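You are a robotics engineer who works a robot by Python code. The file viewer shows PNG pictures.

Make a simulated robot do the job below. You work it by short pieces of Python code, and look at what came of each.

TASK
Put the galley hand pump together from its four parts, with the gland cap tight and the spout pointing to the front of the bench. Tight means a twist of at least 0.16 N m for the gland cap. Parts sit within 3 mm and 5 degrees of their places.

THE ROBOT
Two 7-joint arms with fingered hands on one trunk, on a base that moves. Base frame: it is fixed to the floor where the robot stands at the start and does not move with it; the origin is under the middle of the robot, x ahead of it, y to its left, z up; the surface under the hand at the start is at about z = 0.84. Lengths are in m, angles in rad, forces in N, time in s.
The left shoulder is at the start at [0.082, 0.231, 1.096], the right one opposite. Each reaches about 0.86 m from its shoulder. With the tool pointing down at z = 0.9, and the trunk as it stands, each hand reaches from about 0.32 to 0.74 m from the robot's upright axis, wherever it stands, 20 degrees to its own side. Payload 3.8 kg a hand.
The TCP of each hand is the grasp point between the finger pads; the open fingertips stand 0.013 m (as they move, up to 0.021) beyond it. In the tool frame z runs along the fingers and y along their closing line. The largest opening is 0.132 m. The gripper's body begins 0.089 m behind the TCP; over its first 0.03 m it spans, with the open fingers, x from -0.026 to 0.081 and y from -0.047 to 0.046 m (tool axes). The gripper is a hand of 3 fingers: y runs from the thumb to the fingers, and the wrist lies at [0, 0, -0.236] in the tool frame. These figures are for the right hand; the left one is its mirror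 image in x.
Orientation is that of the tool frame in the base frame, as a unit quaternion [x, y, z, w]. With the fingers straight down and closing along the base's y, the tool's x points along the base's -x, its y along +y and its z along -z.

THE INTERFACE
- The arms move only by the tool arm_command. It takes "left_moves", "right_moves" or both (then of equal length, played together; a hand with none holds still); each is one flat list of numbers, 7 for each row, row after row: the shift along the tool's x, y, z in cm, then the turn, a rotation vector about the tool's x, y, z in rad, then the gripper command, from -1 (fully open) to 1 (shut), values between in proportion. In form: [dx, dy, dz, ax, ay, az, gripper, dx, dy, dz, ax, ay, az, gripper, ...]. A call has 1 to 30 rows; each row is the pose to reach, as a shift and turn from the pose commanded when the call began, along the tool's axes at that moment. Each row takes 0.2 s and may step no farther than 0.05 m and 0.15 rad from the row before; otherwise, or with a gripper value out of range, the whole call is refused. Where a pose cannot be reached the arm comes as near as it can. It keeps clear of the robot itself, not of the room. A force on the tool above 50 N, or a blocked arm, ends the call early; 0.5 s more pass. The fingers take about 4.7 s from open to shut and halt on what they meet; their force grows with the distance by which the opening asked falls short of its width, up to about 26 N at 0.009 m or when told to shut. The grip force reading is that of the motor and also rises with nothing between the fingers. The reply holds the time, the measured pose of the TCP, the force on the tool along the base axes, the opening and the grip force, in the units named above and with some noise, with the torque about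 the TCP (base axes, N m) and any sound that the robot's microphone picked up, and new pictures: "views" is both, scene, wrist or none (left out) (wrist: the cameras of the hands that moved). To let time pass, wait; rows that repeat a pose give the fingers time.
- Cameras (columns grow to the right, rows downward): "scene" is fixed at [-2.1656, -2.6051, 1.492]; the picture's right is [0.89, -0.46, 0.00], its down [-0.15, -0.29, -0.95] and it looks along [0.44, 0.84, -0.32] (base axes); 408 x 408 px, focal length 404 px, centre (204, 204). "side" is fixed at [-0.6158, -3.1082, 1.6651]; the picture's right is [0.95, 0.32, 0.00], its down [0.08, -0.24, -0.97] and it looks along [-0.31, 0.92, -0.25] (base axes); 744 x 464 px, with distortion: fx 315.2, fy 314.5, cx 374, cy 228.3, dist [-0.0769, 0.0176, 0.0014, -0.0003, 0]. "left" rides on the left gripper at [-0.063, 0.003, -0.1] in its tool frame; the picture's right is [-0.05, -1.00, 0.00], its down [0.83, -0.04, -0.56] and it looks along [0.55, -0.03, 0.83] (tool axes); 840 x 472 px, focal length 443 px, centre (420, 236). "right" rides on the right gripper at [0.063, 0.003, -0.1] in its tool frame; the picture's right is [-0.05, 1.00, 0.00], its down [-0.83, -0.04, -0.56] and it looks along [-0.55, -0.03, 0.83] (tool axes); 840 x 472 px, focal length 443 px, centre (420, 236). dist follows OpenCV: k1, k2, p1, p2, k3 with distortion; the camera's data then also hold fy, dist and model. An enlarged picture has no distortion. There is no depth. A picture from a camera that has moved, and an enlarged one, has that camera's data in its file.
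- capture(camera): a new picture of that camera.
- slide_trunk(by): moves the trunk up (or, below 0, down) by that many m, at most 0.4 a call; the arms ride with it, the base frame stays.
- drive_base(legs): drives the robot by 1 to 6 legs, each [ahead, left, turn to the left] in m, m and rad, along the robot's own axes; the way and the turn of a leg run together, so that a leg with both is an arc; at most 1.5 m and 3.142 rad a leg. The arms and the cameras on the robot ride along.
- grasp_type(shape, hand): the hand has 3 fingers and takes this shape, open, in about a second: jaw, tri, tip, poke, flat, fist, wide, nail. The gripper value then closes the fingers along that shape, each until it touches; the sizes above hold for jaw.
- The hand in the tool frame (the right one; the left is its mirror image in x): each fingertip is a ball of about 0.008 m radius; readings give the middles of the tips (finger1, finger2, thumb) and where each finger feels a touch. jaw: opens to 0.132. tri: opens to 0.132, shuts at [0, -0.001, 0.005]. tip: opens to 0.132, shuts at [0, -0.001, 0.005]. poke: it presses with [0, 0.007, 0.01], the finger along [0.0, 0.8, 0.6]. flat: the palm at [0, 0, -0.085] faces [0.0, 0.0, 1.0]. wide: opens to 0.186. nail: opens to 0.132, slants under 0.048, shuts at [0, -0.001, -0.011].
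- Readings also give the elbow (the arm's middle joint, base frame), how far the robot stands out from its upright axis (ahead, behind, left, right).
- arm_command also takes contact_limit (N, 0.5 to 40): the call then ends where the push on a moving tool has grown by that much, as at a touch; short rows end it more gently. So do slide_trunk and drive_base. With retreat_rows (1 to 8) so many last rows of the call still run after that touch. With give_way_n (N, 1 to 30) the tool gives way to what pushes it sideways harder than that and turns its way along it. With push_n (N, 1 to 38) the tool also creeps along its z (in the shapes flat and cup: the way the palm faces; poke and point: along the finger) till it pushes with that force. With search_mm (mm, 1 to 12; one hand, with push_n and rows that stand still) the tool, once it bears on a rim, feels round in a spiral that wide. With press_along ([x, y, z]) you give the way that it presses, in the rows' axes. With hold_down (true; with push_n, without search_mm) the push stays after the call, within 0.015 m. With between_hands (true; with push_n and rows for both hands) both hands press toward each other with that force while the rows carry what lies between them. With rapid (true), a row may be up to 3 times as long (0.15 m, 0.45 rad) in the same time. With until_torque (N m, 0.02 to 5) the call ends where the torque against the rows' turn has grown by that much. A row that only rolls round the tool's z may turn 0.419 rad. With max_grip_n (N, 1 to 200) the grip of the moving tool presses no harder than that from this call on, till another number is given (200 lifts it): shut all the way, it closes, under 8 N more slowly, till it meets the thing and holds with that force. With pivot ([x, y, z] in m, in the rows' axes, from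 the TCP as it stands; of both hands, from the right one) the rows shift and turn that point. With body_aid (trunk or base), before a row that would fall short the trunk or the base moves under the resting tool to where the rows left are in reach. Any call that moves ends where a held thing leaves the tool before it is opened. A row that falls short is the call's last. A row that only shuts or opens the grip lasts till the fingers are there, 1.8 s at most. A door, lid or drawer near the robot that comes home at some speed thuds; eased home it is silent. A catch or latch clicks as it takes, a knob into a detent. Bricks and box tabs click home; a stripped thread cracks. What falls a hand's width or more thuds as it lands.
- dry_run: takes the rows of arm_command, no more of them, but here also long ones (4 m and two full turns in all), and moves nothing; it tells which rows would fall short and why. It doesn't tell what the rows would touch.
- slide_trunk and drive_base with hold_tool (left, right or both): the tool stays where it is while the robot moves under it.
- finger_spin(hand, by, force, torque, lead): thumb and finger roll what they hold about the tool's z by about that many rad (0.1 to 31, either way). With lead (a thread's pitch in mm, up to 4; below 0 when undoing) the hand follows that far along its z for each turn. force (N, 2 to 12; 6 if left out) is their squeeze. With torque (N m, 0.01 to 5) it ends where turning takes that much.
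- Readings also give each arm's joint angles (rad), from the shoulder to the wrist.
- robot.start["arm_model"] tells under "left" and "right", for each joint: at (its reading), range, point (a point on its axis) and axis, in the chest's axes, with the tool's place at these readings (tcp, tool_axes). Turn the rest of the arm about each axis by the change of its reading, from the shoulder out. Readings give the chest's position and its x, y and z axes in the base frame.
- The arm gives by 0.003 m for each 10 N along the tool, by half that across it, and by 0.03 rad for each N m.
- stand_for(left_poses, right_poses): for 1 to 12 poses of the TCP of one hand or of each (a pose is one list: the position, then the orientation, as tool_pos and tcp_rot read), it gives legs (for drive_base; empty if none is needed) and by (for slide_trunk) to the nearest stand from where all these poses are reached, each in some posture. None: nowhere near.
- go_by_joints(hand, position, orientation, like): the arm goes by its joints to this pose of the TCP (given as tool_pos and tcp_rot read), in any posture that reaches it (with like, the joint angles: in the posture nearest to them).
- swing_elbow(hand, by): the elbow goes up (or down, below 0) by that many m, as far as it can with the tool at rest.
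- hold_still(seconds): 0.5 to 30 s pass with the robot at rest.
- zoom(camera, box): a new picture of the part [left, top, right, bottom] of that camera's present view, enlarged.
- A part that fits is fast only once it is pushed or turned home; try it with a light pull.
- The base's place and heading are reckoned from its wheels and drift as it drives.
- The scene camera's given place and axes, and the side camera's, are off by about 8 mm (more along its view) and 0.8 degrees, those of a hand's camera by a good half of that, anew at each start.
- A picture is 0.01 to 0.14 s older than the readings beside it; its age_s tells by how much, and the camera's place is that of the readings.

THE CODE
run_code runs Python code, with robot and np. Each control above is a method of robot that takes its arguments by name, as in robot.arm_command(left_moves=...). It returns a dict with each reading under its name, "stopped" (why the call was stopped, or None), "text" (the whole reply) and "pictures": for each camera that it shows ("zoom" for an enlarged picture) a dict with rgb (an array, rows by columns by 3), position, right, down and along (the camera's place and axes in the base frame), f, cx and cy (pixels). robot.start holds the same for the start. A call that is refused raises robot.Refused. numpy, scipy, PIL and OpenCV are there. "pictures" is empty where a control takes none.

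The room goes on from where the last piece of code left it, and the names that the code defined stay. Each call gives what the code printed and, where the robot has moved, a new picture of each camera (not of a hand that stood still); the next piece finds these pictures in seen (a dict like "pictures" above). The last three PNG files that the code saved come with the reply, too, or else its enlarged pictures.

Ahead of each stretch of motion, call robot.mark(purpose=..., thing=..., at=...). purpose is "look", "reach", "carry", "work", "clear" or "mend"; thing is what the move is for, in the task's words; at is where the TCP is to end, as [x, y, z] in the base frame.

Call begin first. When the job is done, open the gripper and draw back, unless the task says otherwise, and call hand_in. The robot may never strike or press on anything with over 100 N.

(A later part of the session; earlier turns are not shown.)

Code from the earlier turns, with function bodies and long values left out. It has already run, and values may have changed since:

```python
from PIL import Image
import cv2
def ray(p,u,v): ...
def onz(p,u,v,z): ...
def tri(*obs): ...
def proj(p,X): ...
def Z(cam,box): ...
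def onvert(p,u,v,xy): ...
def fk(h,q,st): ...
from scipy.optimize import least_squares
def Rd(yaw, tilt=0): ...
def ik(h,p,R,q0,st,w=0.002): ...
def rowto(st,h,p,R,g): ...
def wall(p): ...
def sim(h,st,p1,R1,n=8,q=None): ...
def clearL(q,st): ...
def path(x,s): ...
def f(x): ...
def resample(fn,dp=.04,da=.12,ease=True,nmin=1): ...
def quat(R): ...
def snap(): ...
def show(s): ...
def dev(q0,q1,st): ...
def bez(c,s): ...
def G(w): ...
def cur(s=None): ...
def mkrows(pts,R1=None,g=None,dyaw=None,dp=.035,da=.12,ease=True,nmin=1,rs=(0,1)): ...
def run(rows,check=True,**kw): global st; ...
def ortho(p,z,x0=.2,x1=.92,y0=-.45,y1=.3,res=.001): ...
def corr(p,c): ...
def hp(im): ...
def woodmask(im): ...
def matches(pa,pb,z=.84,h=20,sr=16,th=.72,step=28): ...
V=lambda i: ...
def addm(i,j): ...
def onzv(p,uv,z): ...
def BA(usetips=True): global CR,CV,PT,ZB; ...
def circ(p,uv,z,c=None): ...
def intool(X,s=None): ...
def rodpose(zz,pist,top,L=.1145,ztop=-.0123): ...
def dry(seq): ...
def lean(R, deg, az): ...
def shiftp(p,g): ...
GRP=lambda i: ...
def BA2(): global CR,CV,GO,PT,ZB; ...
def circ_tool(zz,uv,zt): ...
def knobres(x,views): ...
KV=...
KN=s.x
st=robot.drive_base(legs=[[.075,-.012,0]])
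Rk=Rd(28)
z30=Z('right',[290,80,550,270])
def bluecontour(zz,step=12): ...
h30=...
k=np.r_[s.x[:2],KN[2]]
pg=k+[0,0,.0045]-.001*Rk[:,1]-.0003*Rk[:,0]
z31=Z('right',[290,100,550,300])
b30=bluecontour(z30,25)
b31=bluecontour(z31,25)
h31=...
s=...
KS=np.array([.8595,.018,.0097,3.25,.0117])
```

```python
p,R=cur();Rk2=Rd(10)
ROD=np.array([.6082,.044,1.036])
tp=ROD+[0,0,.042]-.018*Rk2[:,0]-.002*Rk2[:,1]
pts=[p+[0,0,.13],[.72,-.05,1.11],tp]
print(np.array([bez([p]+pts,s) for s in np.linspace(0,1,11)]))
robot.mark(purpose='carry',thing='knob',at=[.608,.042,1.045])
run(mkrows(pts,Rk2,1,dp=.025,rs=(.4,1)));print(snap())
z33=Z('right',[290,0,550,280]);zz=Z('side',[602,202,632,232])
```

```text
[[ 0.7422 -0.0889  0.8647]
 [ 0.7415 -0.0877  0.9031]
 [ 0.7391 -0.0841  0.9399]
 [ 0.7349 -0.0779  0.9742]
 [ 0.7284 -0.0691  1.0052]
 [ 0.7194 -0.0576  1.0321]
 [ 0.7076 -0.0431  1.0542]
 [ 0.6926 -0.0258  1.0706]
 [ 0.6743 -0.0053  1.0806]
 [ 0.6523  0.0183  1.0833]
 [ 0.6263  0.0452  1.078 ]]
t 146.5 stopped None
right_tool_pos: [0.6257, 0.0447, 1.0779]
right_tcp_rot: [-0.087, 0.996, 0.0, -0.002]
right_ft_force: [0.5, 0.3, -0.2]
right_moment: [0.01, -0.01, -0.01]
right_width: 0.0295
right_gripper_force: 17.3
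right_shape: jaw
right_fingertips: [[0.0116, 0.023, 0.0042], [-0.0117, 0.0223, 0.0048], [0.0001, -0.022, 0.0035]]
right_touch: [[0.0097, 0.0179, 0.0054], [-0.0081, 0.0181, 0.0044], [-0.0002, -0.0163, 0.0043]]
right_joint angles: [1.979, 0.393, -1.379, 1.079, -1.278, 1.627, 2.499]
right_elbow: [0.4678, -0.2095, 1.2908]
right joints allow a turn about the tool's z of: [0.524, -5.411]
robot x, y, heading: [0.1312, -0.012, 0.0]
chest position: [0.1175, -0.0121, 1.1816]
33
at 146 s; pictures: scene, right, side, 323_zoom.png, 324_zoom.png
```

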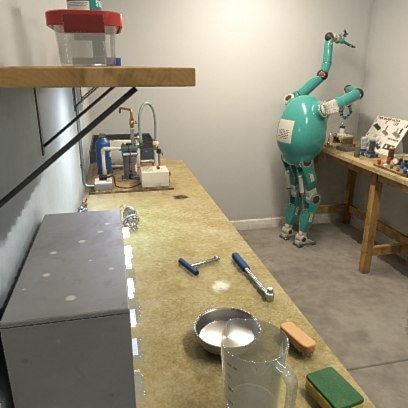

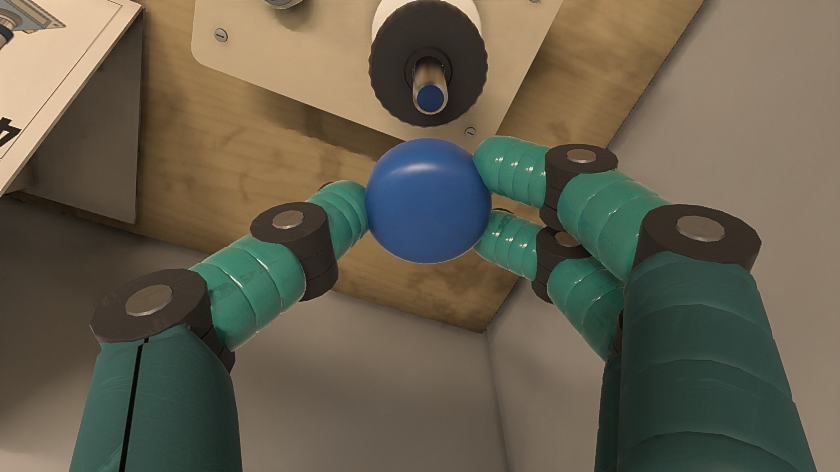

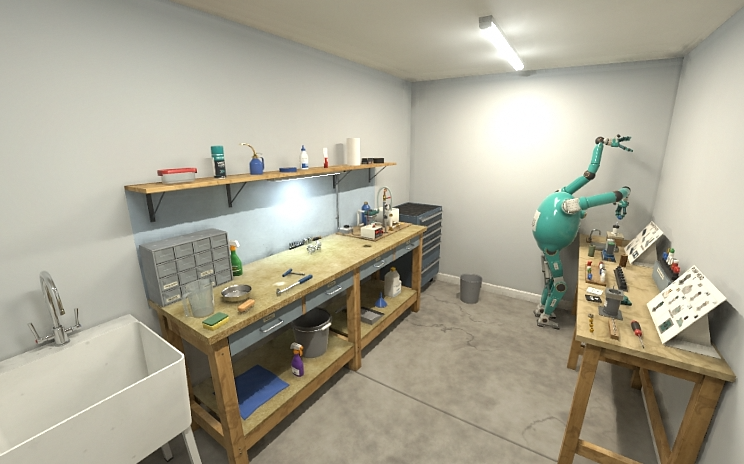

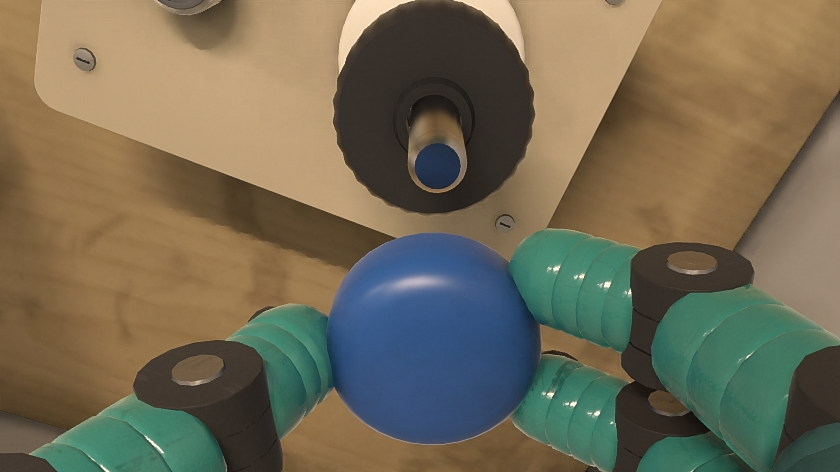

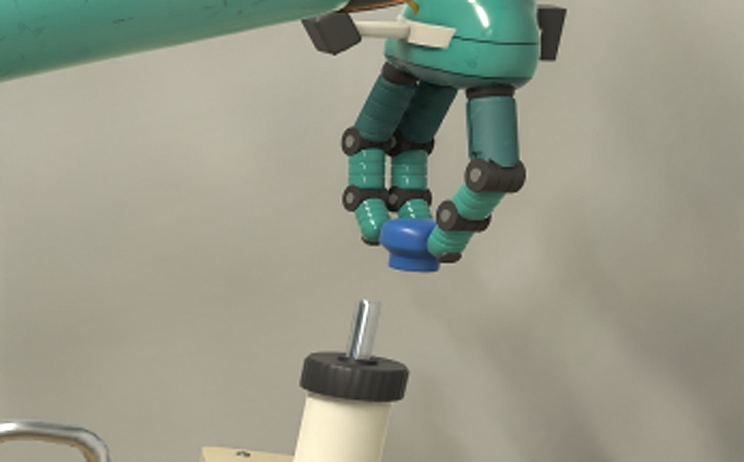

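```python
r=onz(corr(z33,CR),437,166,1.036);print(r,intool(r),onz(corr(z33,CR),505,223.5,.9239))
p,R=cur()
h33=[(328,338),(340,288),(378,247),(434,233),(490,247),(540,341),(492,428),(434,444),(378,429),(342,393)]
s=least_squares(lambda a:knobres(np.r_[a[:2],p[2]-.005,a[2],KS[2:]],[(z33,h33,None)]),np.r_[p[:2],.018],x_scale=.001);kt=intool(np.r_[s.x[:2],p[2]-.005]);print(s.x,kt)
d=intool(r)-kt
dx,dy=float(100*d[0]),float(100*d[1])
run([dx*.35,dy*.35,.2,0,0,0,1, dx*.75,dy*.75,.6,0,0,0,1, dx,dy,1.1,0,0,0,1, dx,dy,1.45,0,0,0,1]);print(snap())
z34=Z('right',[290,0,550,280]);zs=Z('side',[609,213,625,226]);zc=Z('scene',[334,118,352,136])
```

```text
[0.6084 0.0457 1.036 ] [0.0167 0.004  0.042 ] [0.6587 0.0787 0.9239]
[0.627  0.047  0.0179] [-0.0017  0.0021  0.005 ]
t 147.6 stopped None
right_tool_pos: [0.6061, 0.043, 1.0636]
right_tcp_rot: [-0.087, 0.996, 0.0, -0.002]
right_ft_force: [1.9, 0.1, -0.6]
right_moment: [-0.05, -0.02, 0.02]
right_width: 0.0295
right_gripper_force: 18.2
right_shape: jaw
right_fingertips: [[0.0116, 0.023, 0.0042], [-0.0117, 0.0223, 0.0048], [0.0001, -0.022, 0.0035]]
right_touch: [[0.0099, 0.0177, 0.0059], [-0.0078, 0.0175, 0.0051], [-0.0001, -0.0157, 0.0041]]
right_joint angles: [1.957, 0.435, -1.384, 1.216, -1.283, 1.588, 2.585]
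right_elbow: [0.4726, -0.2255, 1.2858]
right joints allow a turn about the tool's z of: [0.349, -5.585]
robot x, y, heading: [0.1312, -0.012, 0.0]
chest position: [0.1175, -0.0121, 1.1816]
34
at 148 s; pictures: scene, right, side, 329_zoom.png, 330_zoom.png, 331_zoom.png
```

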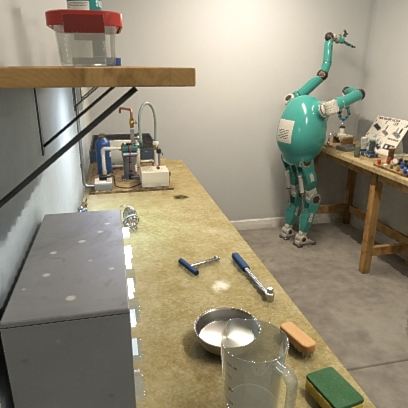

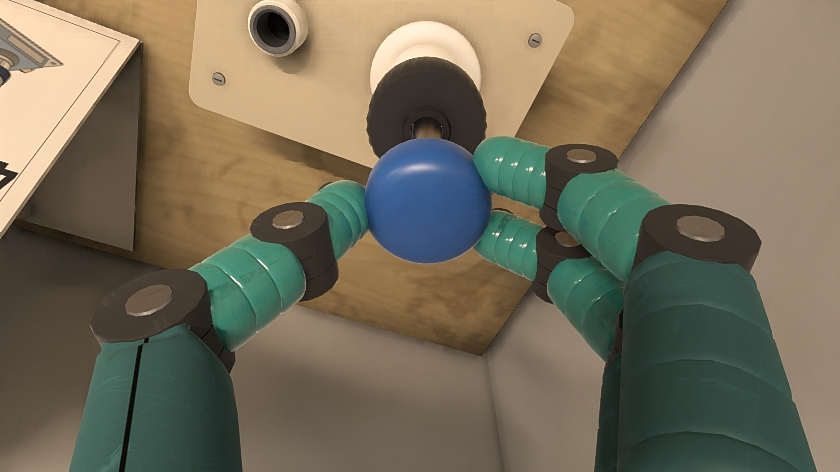

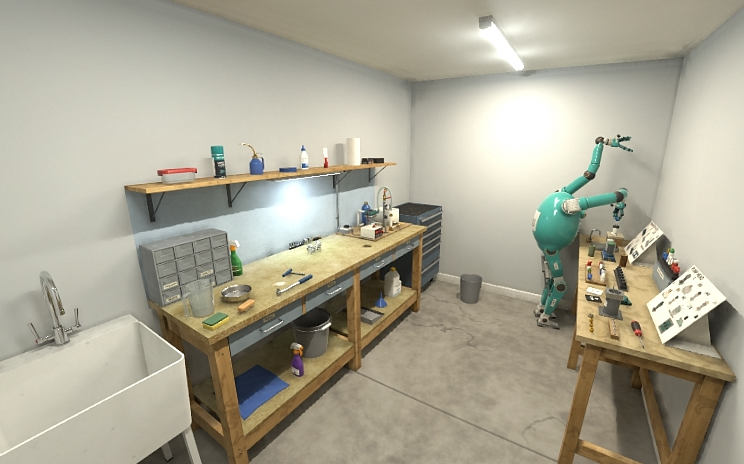

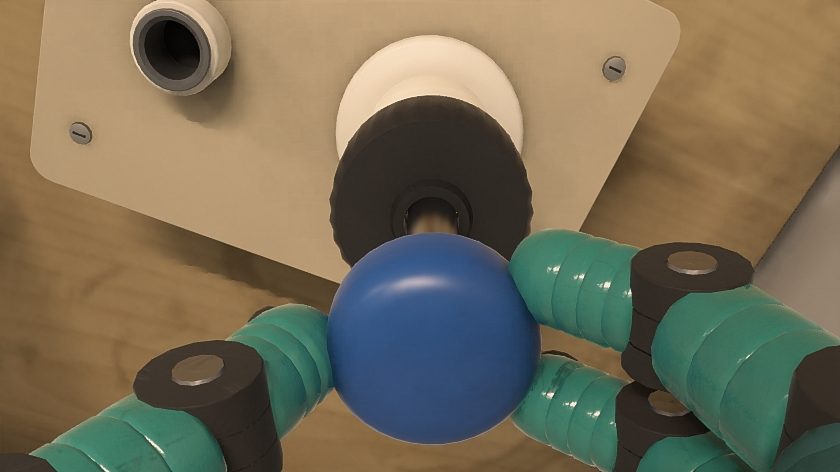

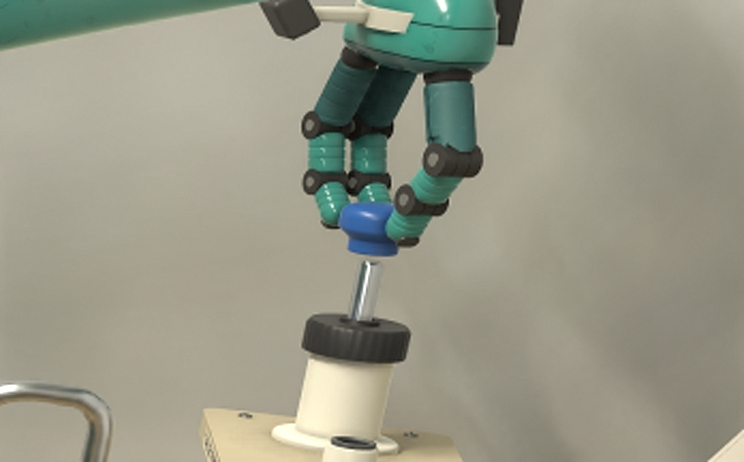

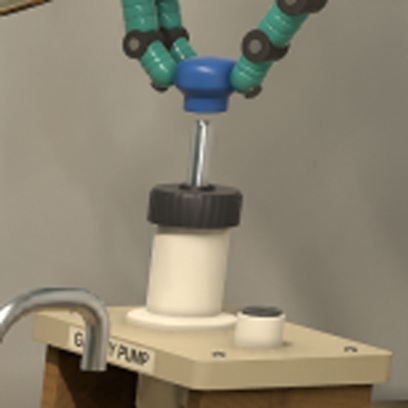

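```python
def crop(zz,c,w,h,sc,axis=None):
    im=zz['rgb'][c[1]-h:c[1]+h,c[0]-w:c[0]+w];im=cv2.resize(im,None,fx=sc,fy=sc,interpolation=cv2.INTER_CUBIC)
    if axis is not None:
        X=onz(zz,*axis,1.03);a=proj(zz,X+[0,0,.06]);b=proj(zz,X-[0,0,.06])
        f=lambda q:tuple(int(v) for v in ((q-[c[0]-w,c[1]-h])*sc))
        cv2.line(im,f(a),f(b),(255,0,0),1)
    return im
Image.fromarray(np.hstack([crop(zs,(368,275),65,90,5,(368,292)),crop(zc,(203,135),65,90,5,(202,152))])).save('k.png')
print(intool([.6084,.0457,1.036]),onz(corr(z34,CR),614,68,.9234),onz(corr(z34,CR),80,133,.924),onz(corr(z33,CR),84,59,.924))
```

```text
[-0.0028  0.0023  0.0276] [0.5812 0.0997 0.9234] [ 0.6201 -0.0654  0.924 ] [ 0.6205 -0.065   0.924 ]
at 148 s; pictures: k.png
```

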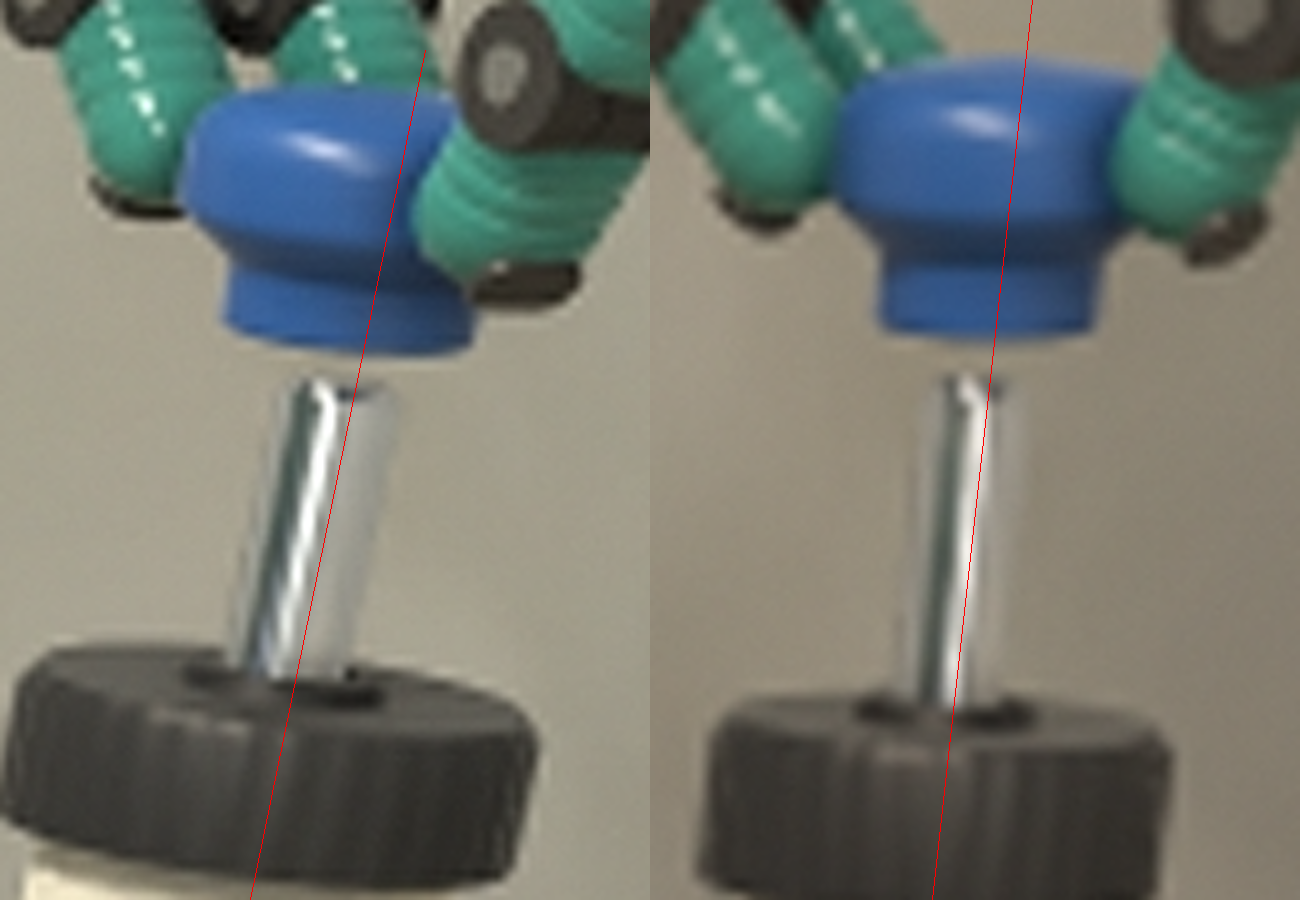

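```python
rows=[]
for dz in np.arange(.2,2.7,.2): rows+=[-.03,0,float(dz),0,0,0,1]
run(rows,contact_limit=5.0);print(snap())
z35=Z('right',[290,0,550,280]);zs=Z('side',[609,213,625,226]);zc=Z('scene',[334,118,352,136])
Image.fromarray(np.hstack([crop(zs,(368,275),65,90,5),crop(zc,(203,135),65,90,5)])).save('k.png')
```

```text
t 150.4 stopped stopped in row 11 (right hand): the force on the tool changed by as much as was asked; the commanded pose now lies on the row's line, as far along as the tool got
right_tool_pos: [0.6075, 0.043, 1.0454]
right_tcp_rot: [-0.087, 0.996, 0.0, -0.002]
right_ft_force: [0.3, -0.8, 0.0]
right_moment: [-0.04, -0.01, -0.01]
right_width: 0.0293
right_gripper_force: 17.7
right_shape: jaw
right_fingertips: [[0.0123, 0.0222, 0.0038], [-0.0117, 0.0223, 0.0048], [0.0001, -0.022, 0.0035]]
right_touch: [[0.0102, 0.0172, 0.0032], [-0.0083, 0.0176, 0.0051], [-0.0003, -0.0159, 0.0046]]
right_joint angles: [1.934, 0.428, -1.398, 1.229, -1.3, 1.56, 2.594]
right_elbow: [0.4722, -0.222, 1.2776]
right joints allow a turn about the tool's z of: [0.349, -5.585]
robot x, y, heading: [0.1312, -0.012, 0.0]
chest position: [0.1176, -0.0122, 1.1815]
heard: snap
stopped in row 11 (right hand): the force on the tool changed by as much as was asked; the commanded pose now lies on the row's line, as far along as the tool got
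35
at 150 s; pictures: scene, right, side, k.png
```

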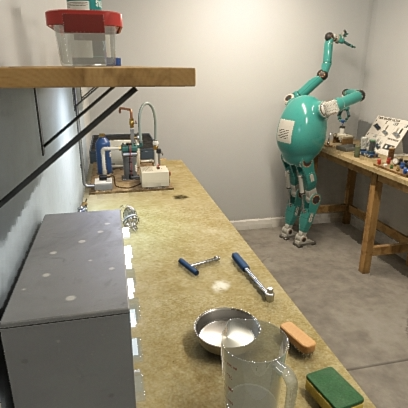

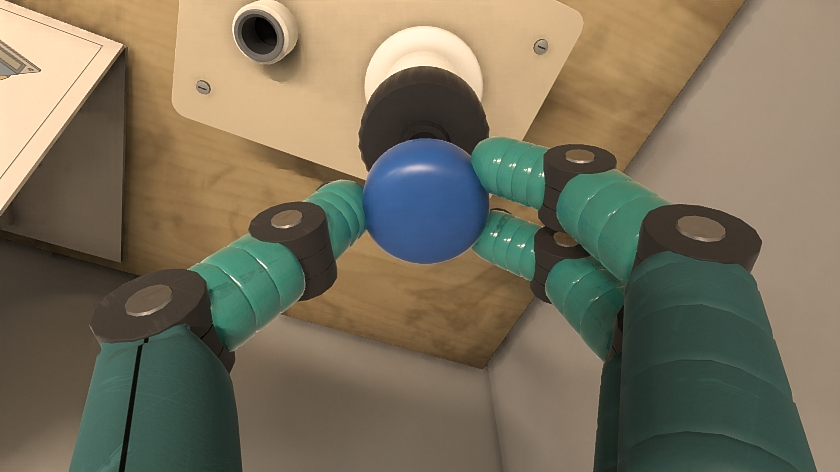

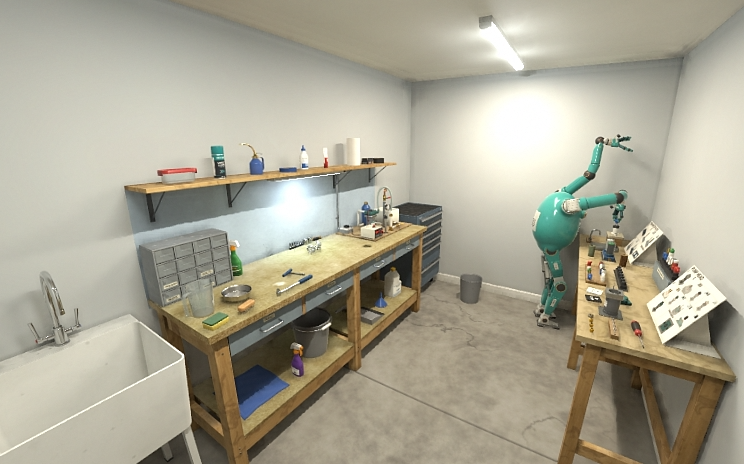

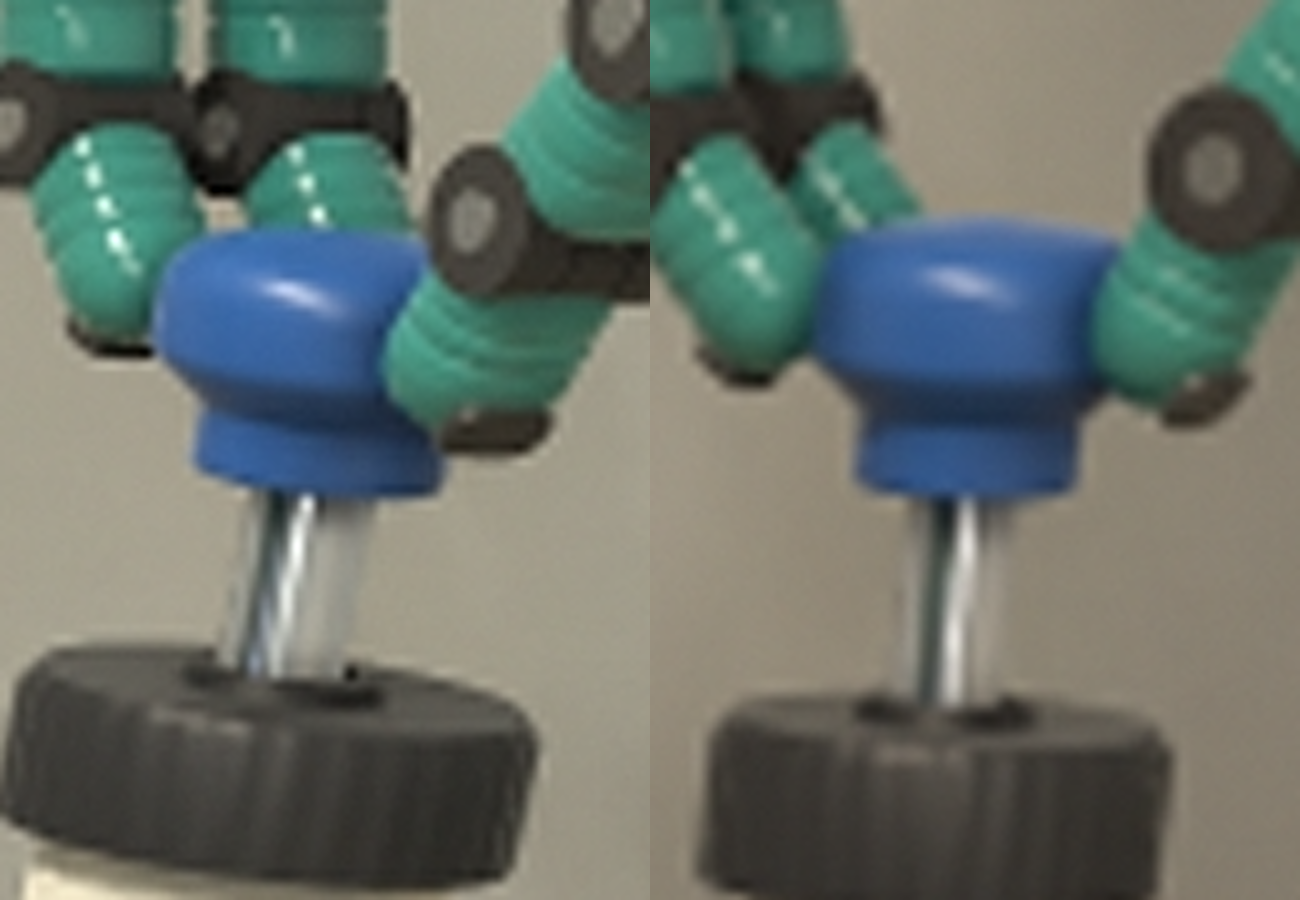

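```python
p,R=cur()
robot.mark(purpose='work',thing='knob',at=list(map(float,p)))
run([0,0,0,0,0,0,1]*5,check=False,push_n=11)
zs1=Z('side',[609,213,625,226]);zc1=Z('scene',[334,118,352,136])
rows=[]
for dz in np.arange(.15,.95,.15): rows+=[0,0,-float(dz),0,0,0,1]
Image.fromarray(np.hstack([crop(zs1,(368,275),65,90,5),crop(zc1,(203,135),65,90,5)])).save('k.png')
```

```text
t 151.5 stopped None
right_tool_pos: [0.6074, 0.0442, 1.0445]
right_tcp_rot: [-0.088, 0.996, 0.001, 0.0]
right_ft_force: [1.8, -1.7, 11.7]
right_mean force: [2.81, -0.67, 9.17]
right_moment: [-0.04, -0.07, -0.01]
right_width: 0.0295
right_gripper_force: 18.1
right_shape: jaw
right_fingertips: [[0.0123, 0.0222, 0.0038], [-0.0122, 0.0224, 0.0034], [0.0001, -0.022, 0.0035]]
right_touch: [[0.0104, 0.0174, 0.0049], [-0.0074, 0.0179, 0.003], [-0.0001, -0.0163, 0.0038]]
right_joint angles: [1.93, 0.429, -1.398, 1.234, -1.306, 1.555, 2.597]
right_elbow: [0.4728, -0.2239, 1.2776]
right joints allow a turn about the tool's z of: [0.349, -5.585]
robot x, y, heading: [0.1312, -0.012, 0.0]
chest position: [0.117, -0.0124, 1.1816]
at 152 s; pictures: scene, side, k.png
```

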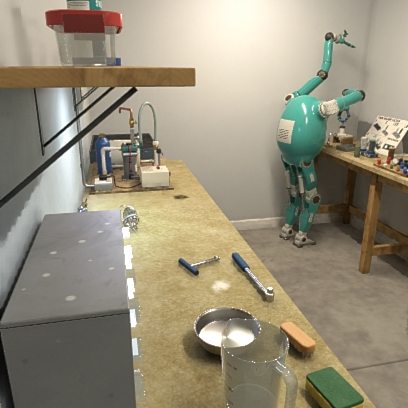

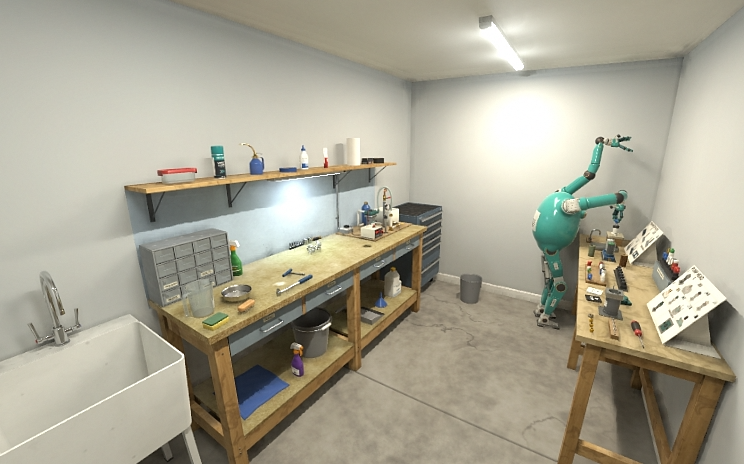

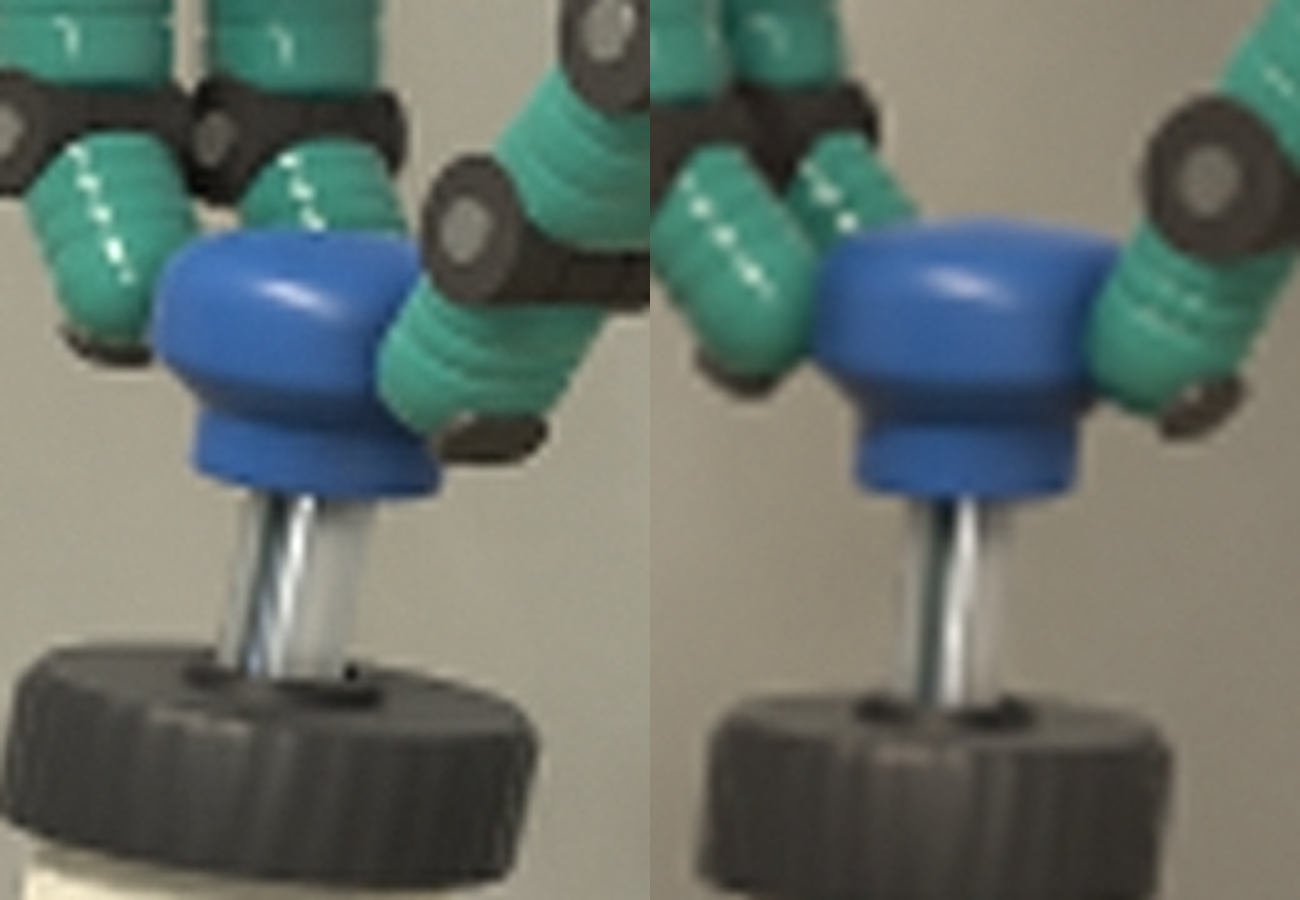

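```python
run([0,0,-.2,0,0,0,1,0,0,-.4,0,0,0,1],check=False)
rows=[]
for dz in (.15,.3,.45,.6,.6,.6,.6,.6,.6): rows+=[0,0,-float(dz),0,0,0,1]
run(rows,check=False,contact_limit=3.0)
zs1=Z('side',[609,213,625,226]);zc1=Z('scene',[334,118,352,136])
Image.fromarray(np.hstack([crop(zs1,(368,275),65,90,5),crop(zc1,(203,135),65,90,5)])).save('k.png')
```

```text
t 152.3 stopped None
right_tool_pos: [0.6069, 0.0446, 1.0462]
right_tcp_rot: [-0.088, 0.996, 0.001, -0.001]
right_ft_force: [1.8, -0.5, 3.6]
right_moment: [-0.02, -0.03, 0.0]
right_width: 0.0295
right_gripper_force: 18.8
right_shape: jaw
right_fingertips: [[0.0123, 0.0222, 0.0038], [-0.0122, 0.0224, 0.0034], [0.0001, -0.022, 0.0035]]
right_touch: [[0.0103, 0.0169, 0.0033], [-0.0083, 0.0179, 0.005], [0.0001, -0.0159, 0.0042]]
right_joint angles: [1.932, 0.429, -1.398, 1.232, -1.302, 1.559, 2.595]
right_elbow: [0.4735, -0.2247, 1.2757]
right joints allow a turn about the tool's z of: [0.349, -5.585]
robot x, y, heading: [0.1311, -0.012, 0.0]
chest position: [0.1173, -0.0122, 1.1815]
t 153.6 stopped stopped in row 4 (right hand): the force on the tool changed by as much as was asked; the commanded pose now lies on the row's line, as far along as the tool got
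right_tool_pos: [0.6086, 0.0441, 1.0461]
right_tcp_rot: [-0.087, 0.996, 0.0, -0.002]
right_ft_force: [1.1, -0.5, 0.1]
right_moment: [-0.05, -0.01, 0.0]
right_width: 0.0295
right_gripper_force: 18.0
right_shape: jaw
right_fingertips: [[0.0123, 0.0222, 0.0038], [-0.0119, 0.0222, 0.0044], [0.0001, -0.022, 0.0035]]
right_touch: [[0.009, 0.0166, 0.0037], [-0.0081, 0.0182, 0.0048], [-0.0004, -0.0165, 0.0039]]
right_joint angles: [1.934, 0.429, -1.398, 1.23, -1.3, 1.56, 2.594]
right_elbow: [0.471, -0.2235, 1.2754]
right joints allow a turn about the tool's z of: [0.349, -5.585]
robot x, y, heading: [0.1312, -0.012, 0.0]
chest position: [0.1176, -0.0122, 1.1816]
stopped in row 4 (right hand): the force on the tool changed by as much as was asked; the commanded pose now lies on the row's line, as far along as the tool got
at 154 s; pictures: scene, side, k.png
```

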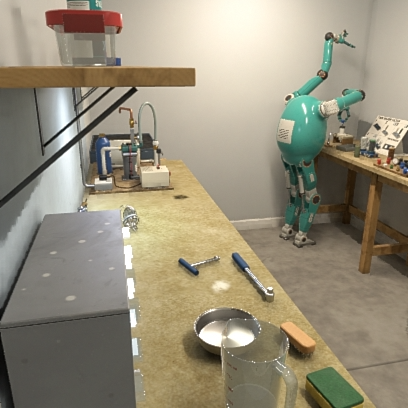

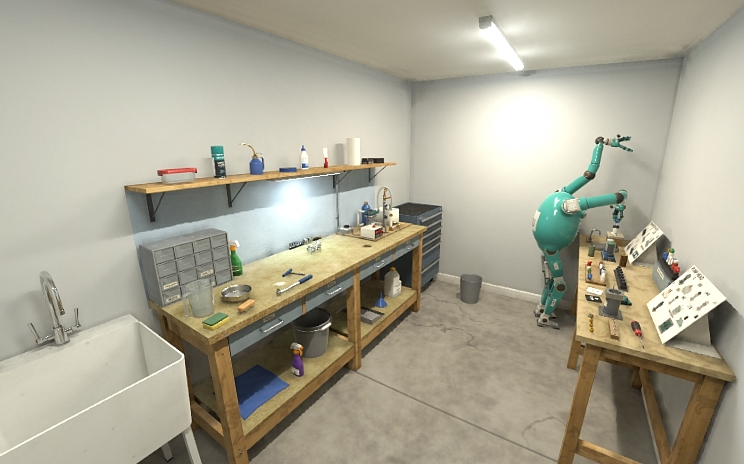

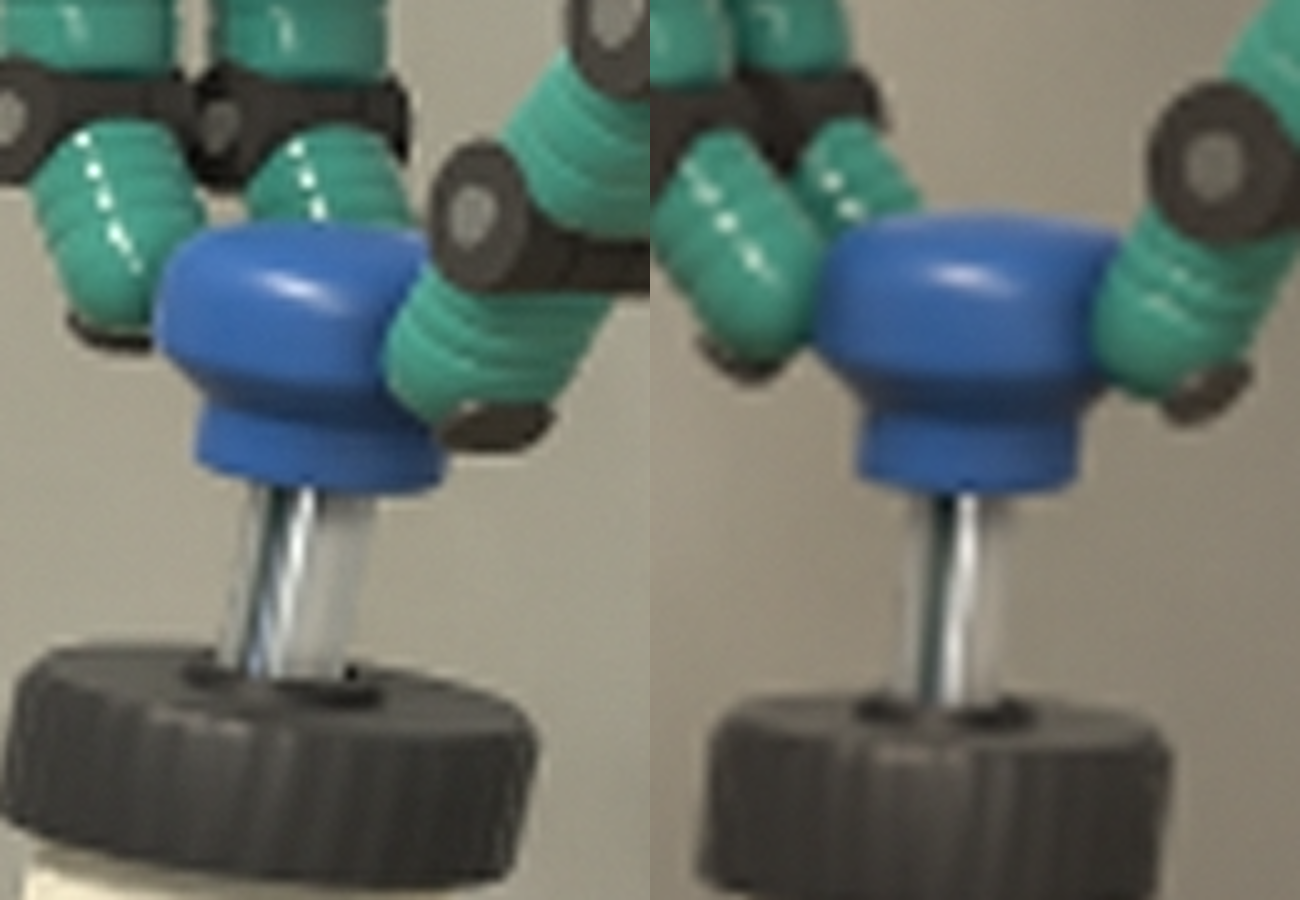

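```python
rows=[]
for dz in (.3,.6,1.0,1.4,1.8,1.8,1.8,1.8,1.8): rows+=[0,0,-float(dz),0,0,0,1]
run(rows,check=False,contact_limit=3.0)
zs1=Z('side',[609,213,625,226]);zc1=Z('scene',[334,118,352,136])
Image.fromarray(np.hstack([crop(zs1,(368,275),65,90,5),crop(zc1,(203,135),65,90,5)])).save('k.png')
```

```text
t 155.0 stopped stopped in row 4 (right hand): the force on the tool changed by as much as was asked; the commanded pose now lies on the row's line, as far along as the tool got
right_tool_pos: [0.6078, 0.0433, 1.0551]
right_tcp_rot: [-0.087, 0.996, 0.001, -0.002]
right_ft_force: [1.6, 0.9, 1.1]
right_moment: [0.01, -0.06, 0.01]
right_width: 0.0293
right_gripper_force: 17.7
right_shape: jaw
right_fingertips: [[0.0123, 0.0222, 0.0038], [-0.0119, 0.0222, 0.0044], [0.0001, -0.022, 0.0035]]
right_touch: [[0.0097, 0.0171, 0.0042], [-0.008, 0.0184, 0.0045], [0.0, -0.0162, 0.0043]]
right_joint angles: [1.946, 0.435, -1.391, 1.227, -1.292, 1.573, 2.59]
right_elbow: [0.4738, -0.2249, 1.2842]
right joints allow a turn about the tool's z of: [0.349, -5.585]
robot x, y, heading: [0.1312, -0.012, 0.0]
chest position: [0.1177, -0.012, 1.1816]
stopped in row 4 (right hand): the force on the tool changed by as much as was asked; the commanded pose now lies on the row's line, as far along as the tool got
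at 155 s; pictures: scene, right, side, k.png
```

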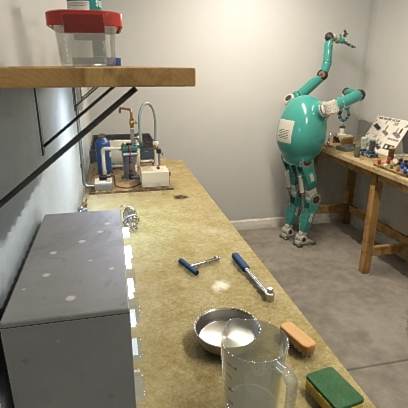

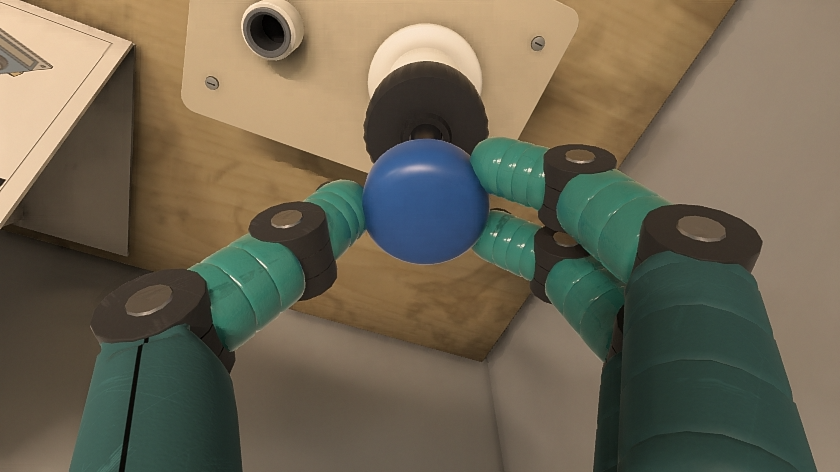

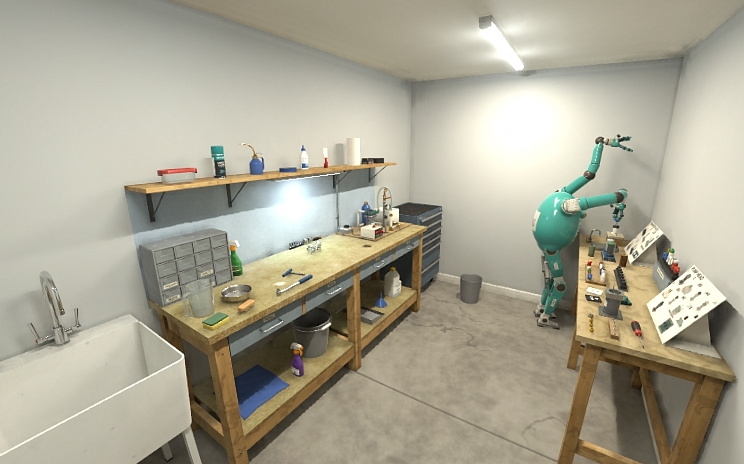

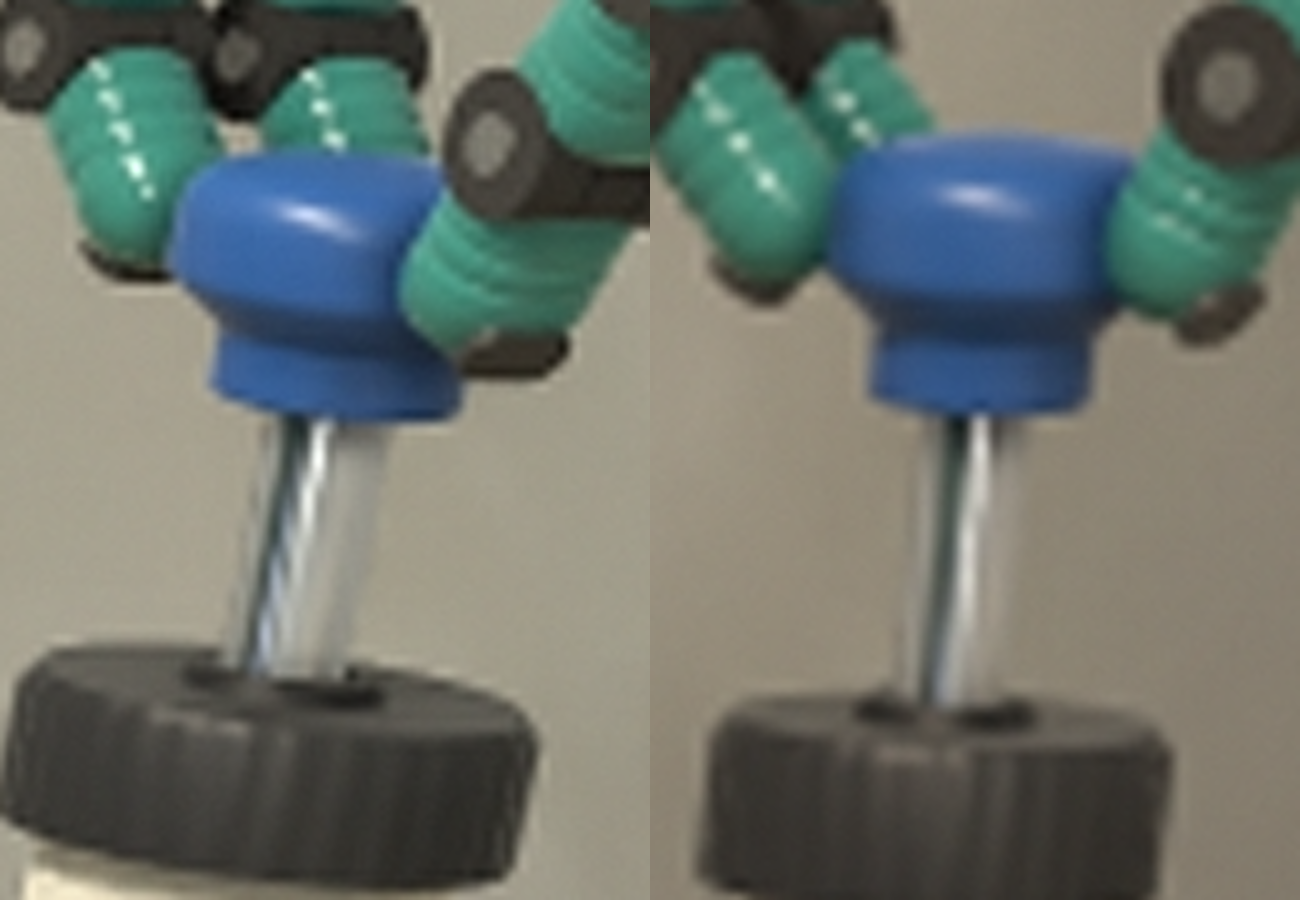

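```python
rows=[]
for dz in (.3,.65,1.0): rows+=[-.03,0,-float(dz),0,0,0,1]
run(rows,check=False,contact_limit=7.0)
zs1=Z('side',[609,213,625,226]);zc1=Z('scene',[334,118,352,136])
Image.fromarray(np.hstack([crop(zs1,(368,275),65,90,5),crop(zc1,(203,135),65,90,5)])).save('k.png')
```

```text
t 156.1 stopped None
right_tool_pos: [0.607, 0.045, 1.0626]
right_tcp_rot: [-0.087, 0.996, 0.0, -0.002]
right_ft_force: [2.5, 0.0, -3.5]
right_moment: [-0.04, -0.05, 0.03]
right_width: 0.0293
right_gripper_force: 17.8
right_shape: jaw
right_fingertips: [[0.0123, 0.0222, 0.0038], [-0.0119, 0.0222, 0.0044], [0.0001, -0.022, 0.0035]]
right_touch: [[0.0094, 0.017, 0.0047], [-0.0085, 0.018, 0.0049], [-0.0012, -0.0157, 0.0039]]
right_joint angles: [1.958, 0.433, -1.386, 1.218, -1.283, 1.587, 2.588]
right_elbow: [0.4698, -0.2233, 1.2858]
right joints allow a turn about the tool's z of: [0.349, -5.585]
robot x, y, heading: [0.1312, -0.012, 0.0]
chest position: [0.1175, -0.0113, 1.1821]
at 156 s; pictures: scene, right, side, k.png
```

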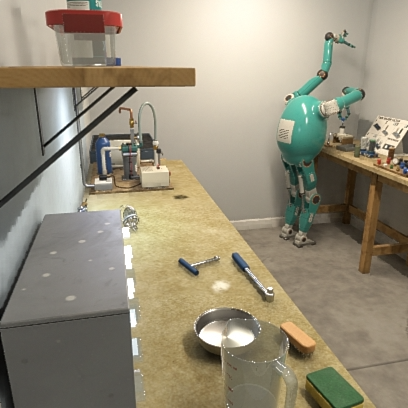

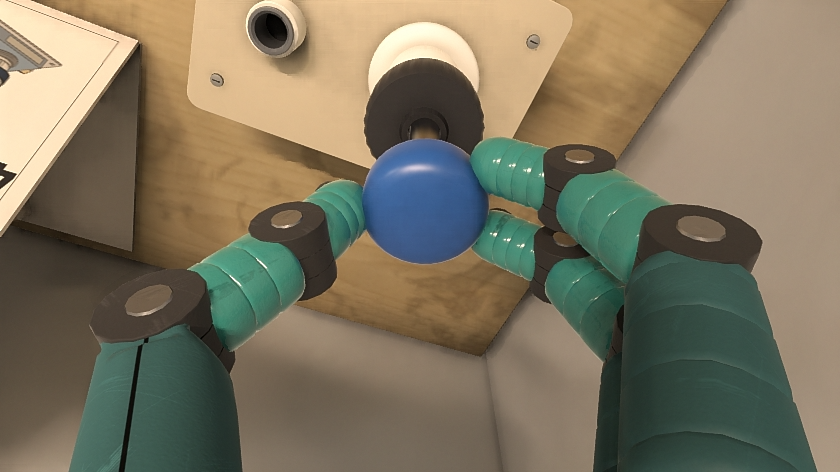

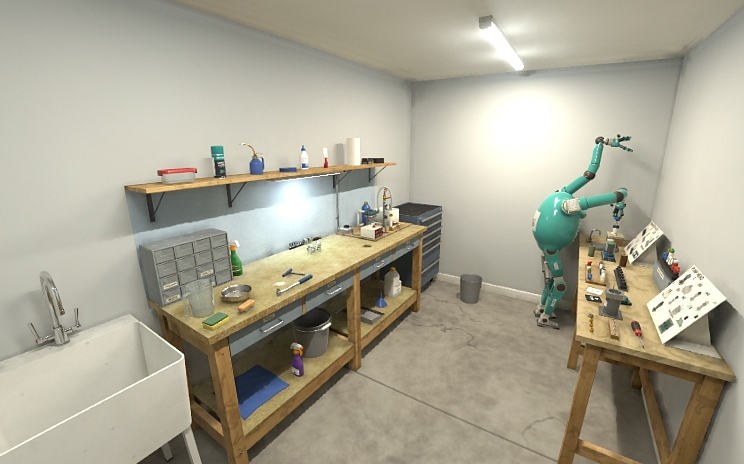

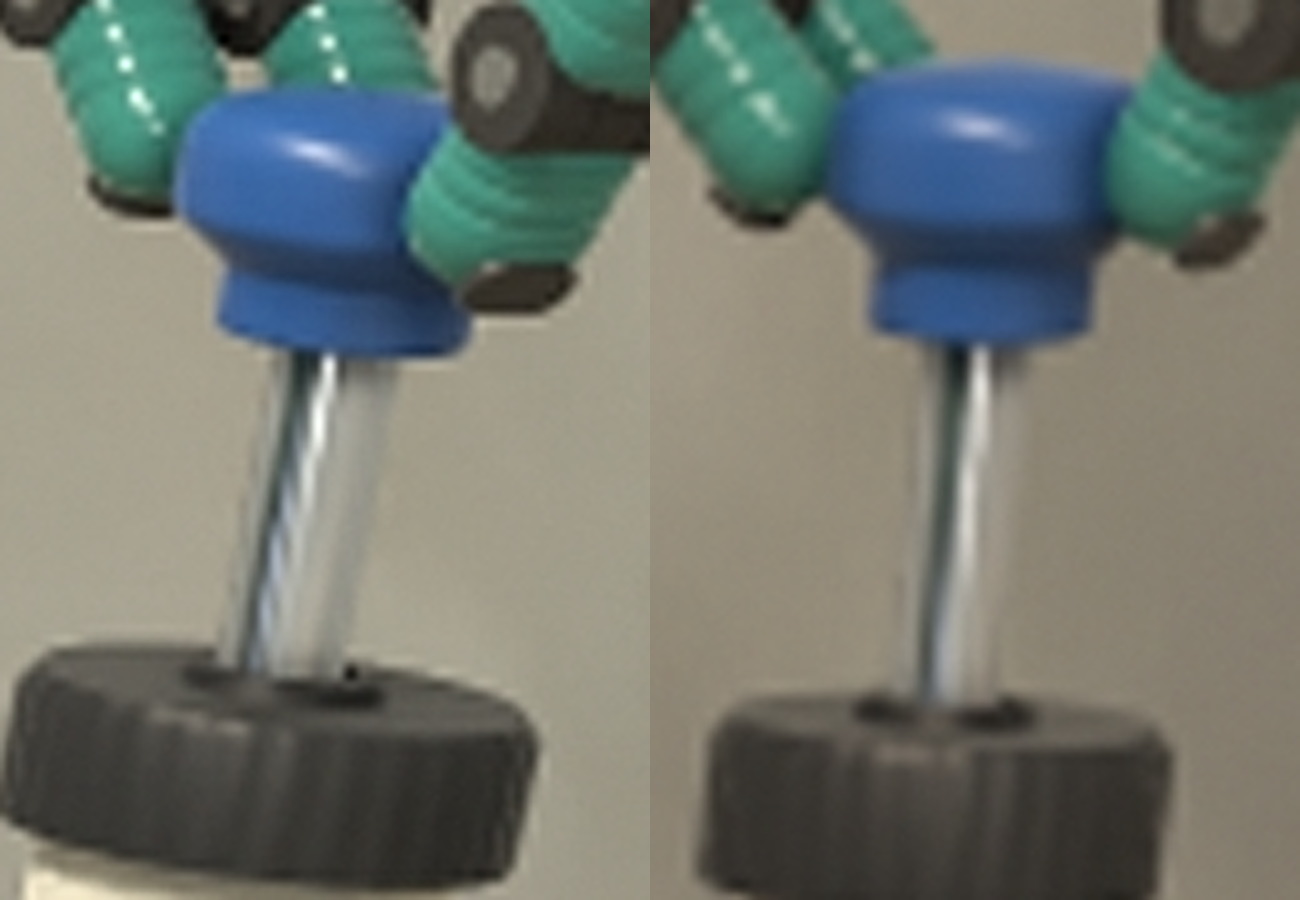

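```python
rows=[]
for dz in (.3,.7,1.1,1.5,1.8,2.05,2.3): rows+=[-.04,0,float(dz),0,0,0,1]
run(rows,check=False,contact_limit=14.0)
zs1=Z('side',[609,213,625,226]);zc1=Z('scene',[334,118,352,136])
zsp=Z('side',[584,222,608,245]);zcp=Z('scene',[320,131,343,154])
Image.fromarray(np.hstack([crop(zs1,(368,275),65,90,5),crop(zc1,(203,135),65,90,5)])).save('k.png')
Image.fromarray(zsp['rgb']).save('a.png');Image.fromarray(zcp['rgb']).save('b.png')
```

```text
t 157.8 stopped None
right_tool_pos: [0.6077, 0.0441, 1.0457]
right_tcp_rot: [-0.087, 0.996, 0.001, -0.001]
right_ft_force: [3.4, -0.8, 4.5]
right_moment: [-0.05, -0.02, 0.02]
right_width: 0.0293
right_gripper_force: 17.7
right_shape: jaw
right_fingertips: [[0.0123, 0.0222, 0.0038], [-0.0119, 0.0222, 0.0044], [0.0001, -0.022, 0.0035]]
right_touch: [[0.0103, 0.017, 0.0039], [-0.0083, 0.0189, 0.0053], [-0.0017, -0.0164, 0.0035]]
right_joint angles: [1.932, 0.428, -1.4, 1.232, -1.302, 1.557, 2.595]
right_elbow: [0.4758, -0.2211, 1.2757]
right joints allow a turn about the tool's z of: [0.349, -5.585]
robot x, y, heading: [0.1312, -0.012, 0.0]
chest position: [0.1174, -0.0121, 1.1825]
at 158 s; pictures: scene, right, side, k.png, a.png, b.png
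```

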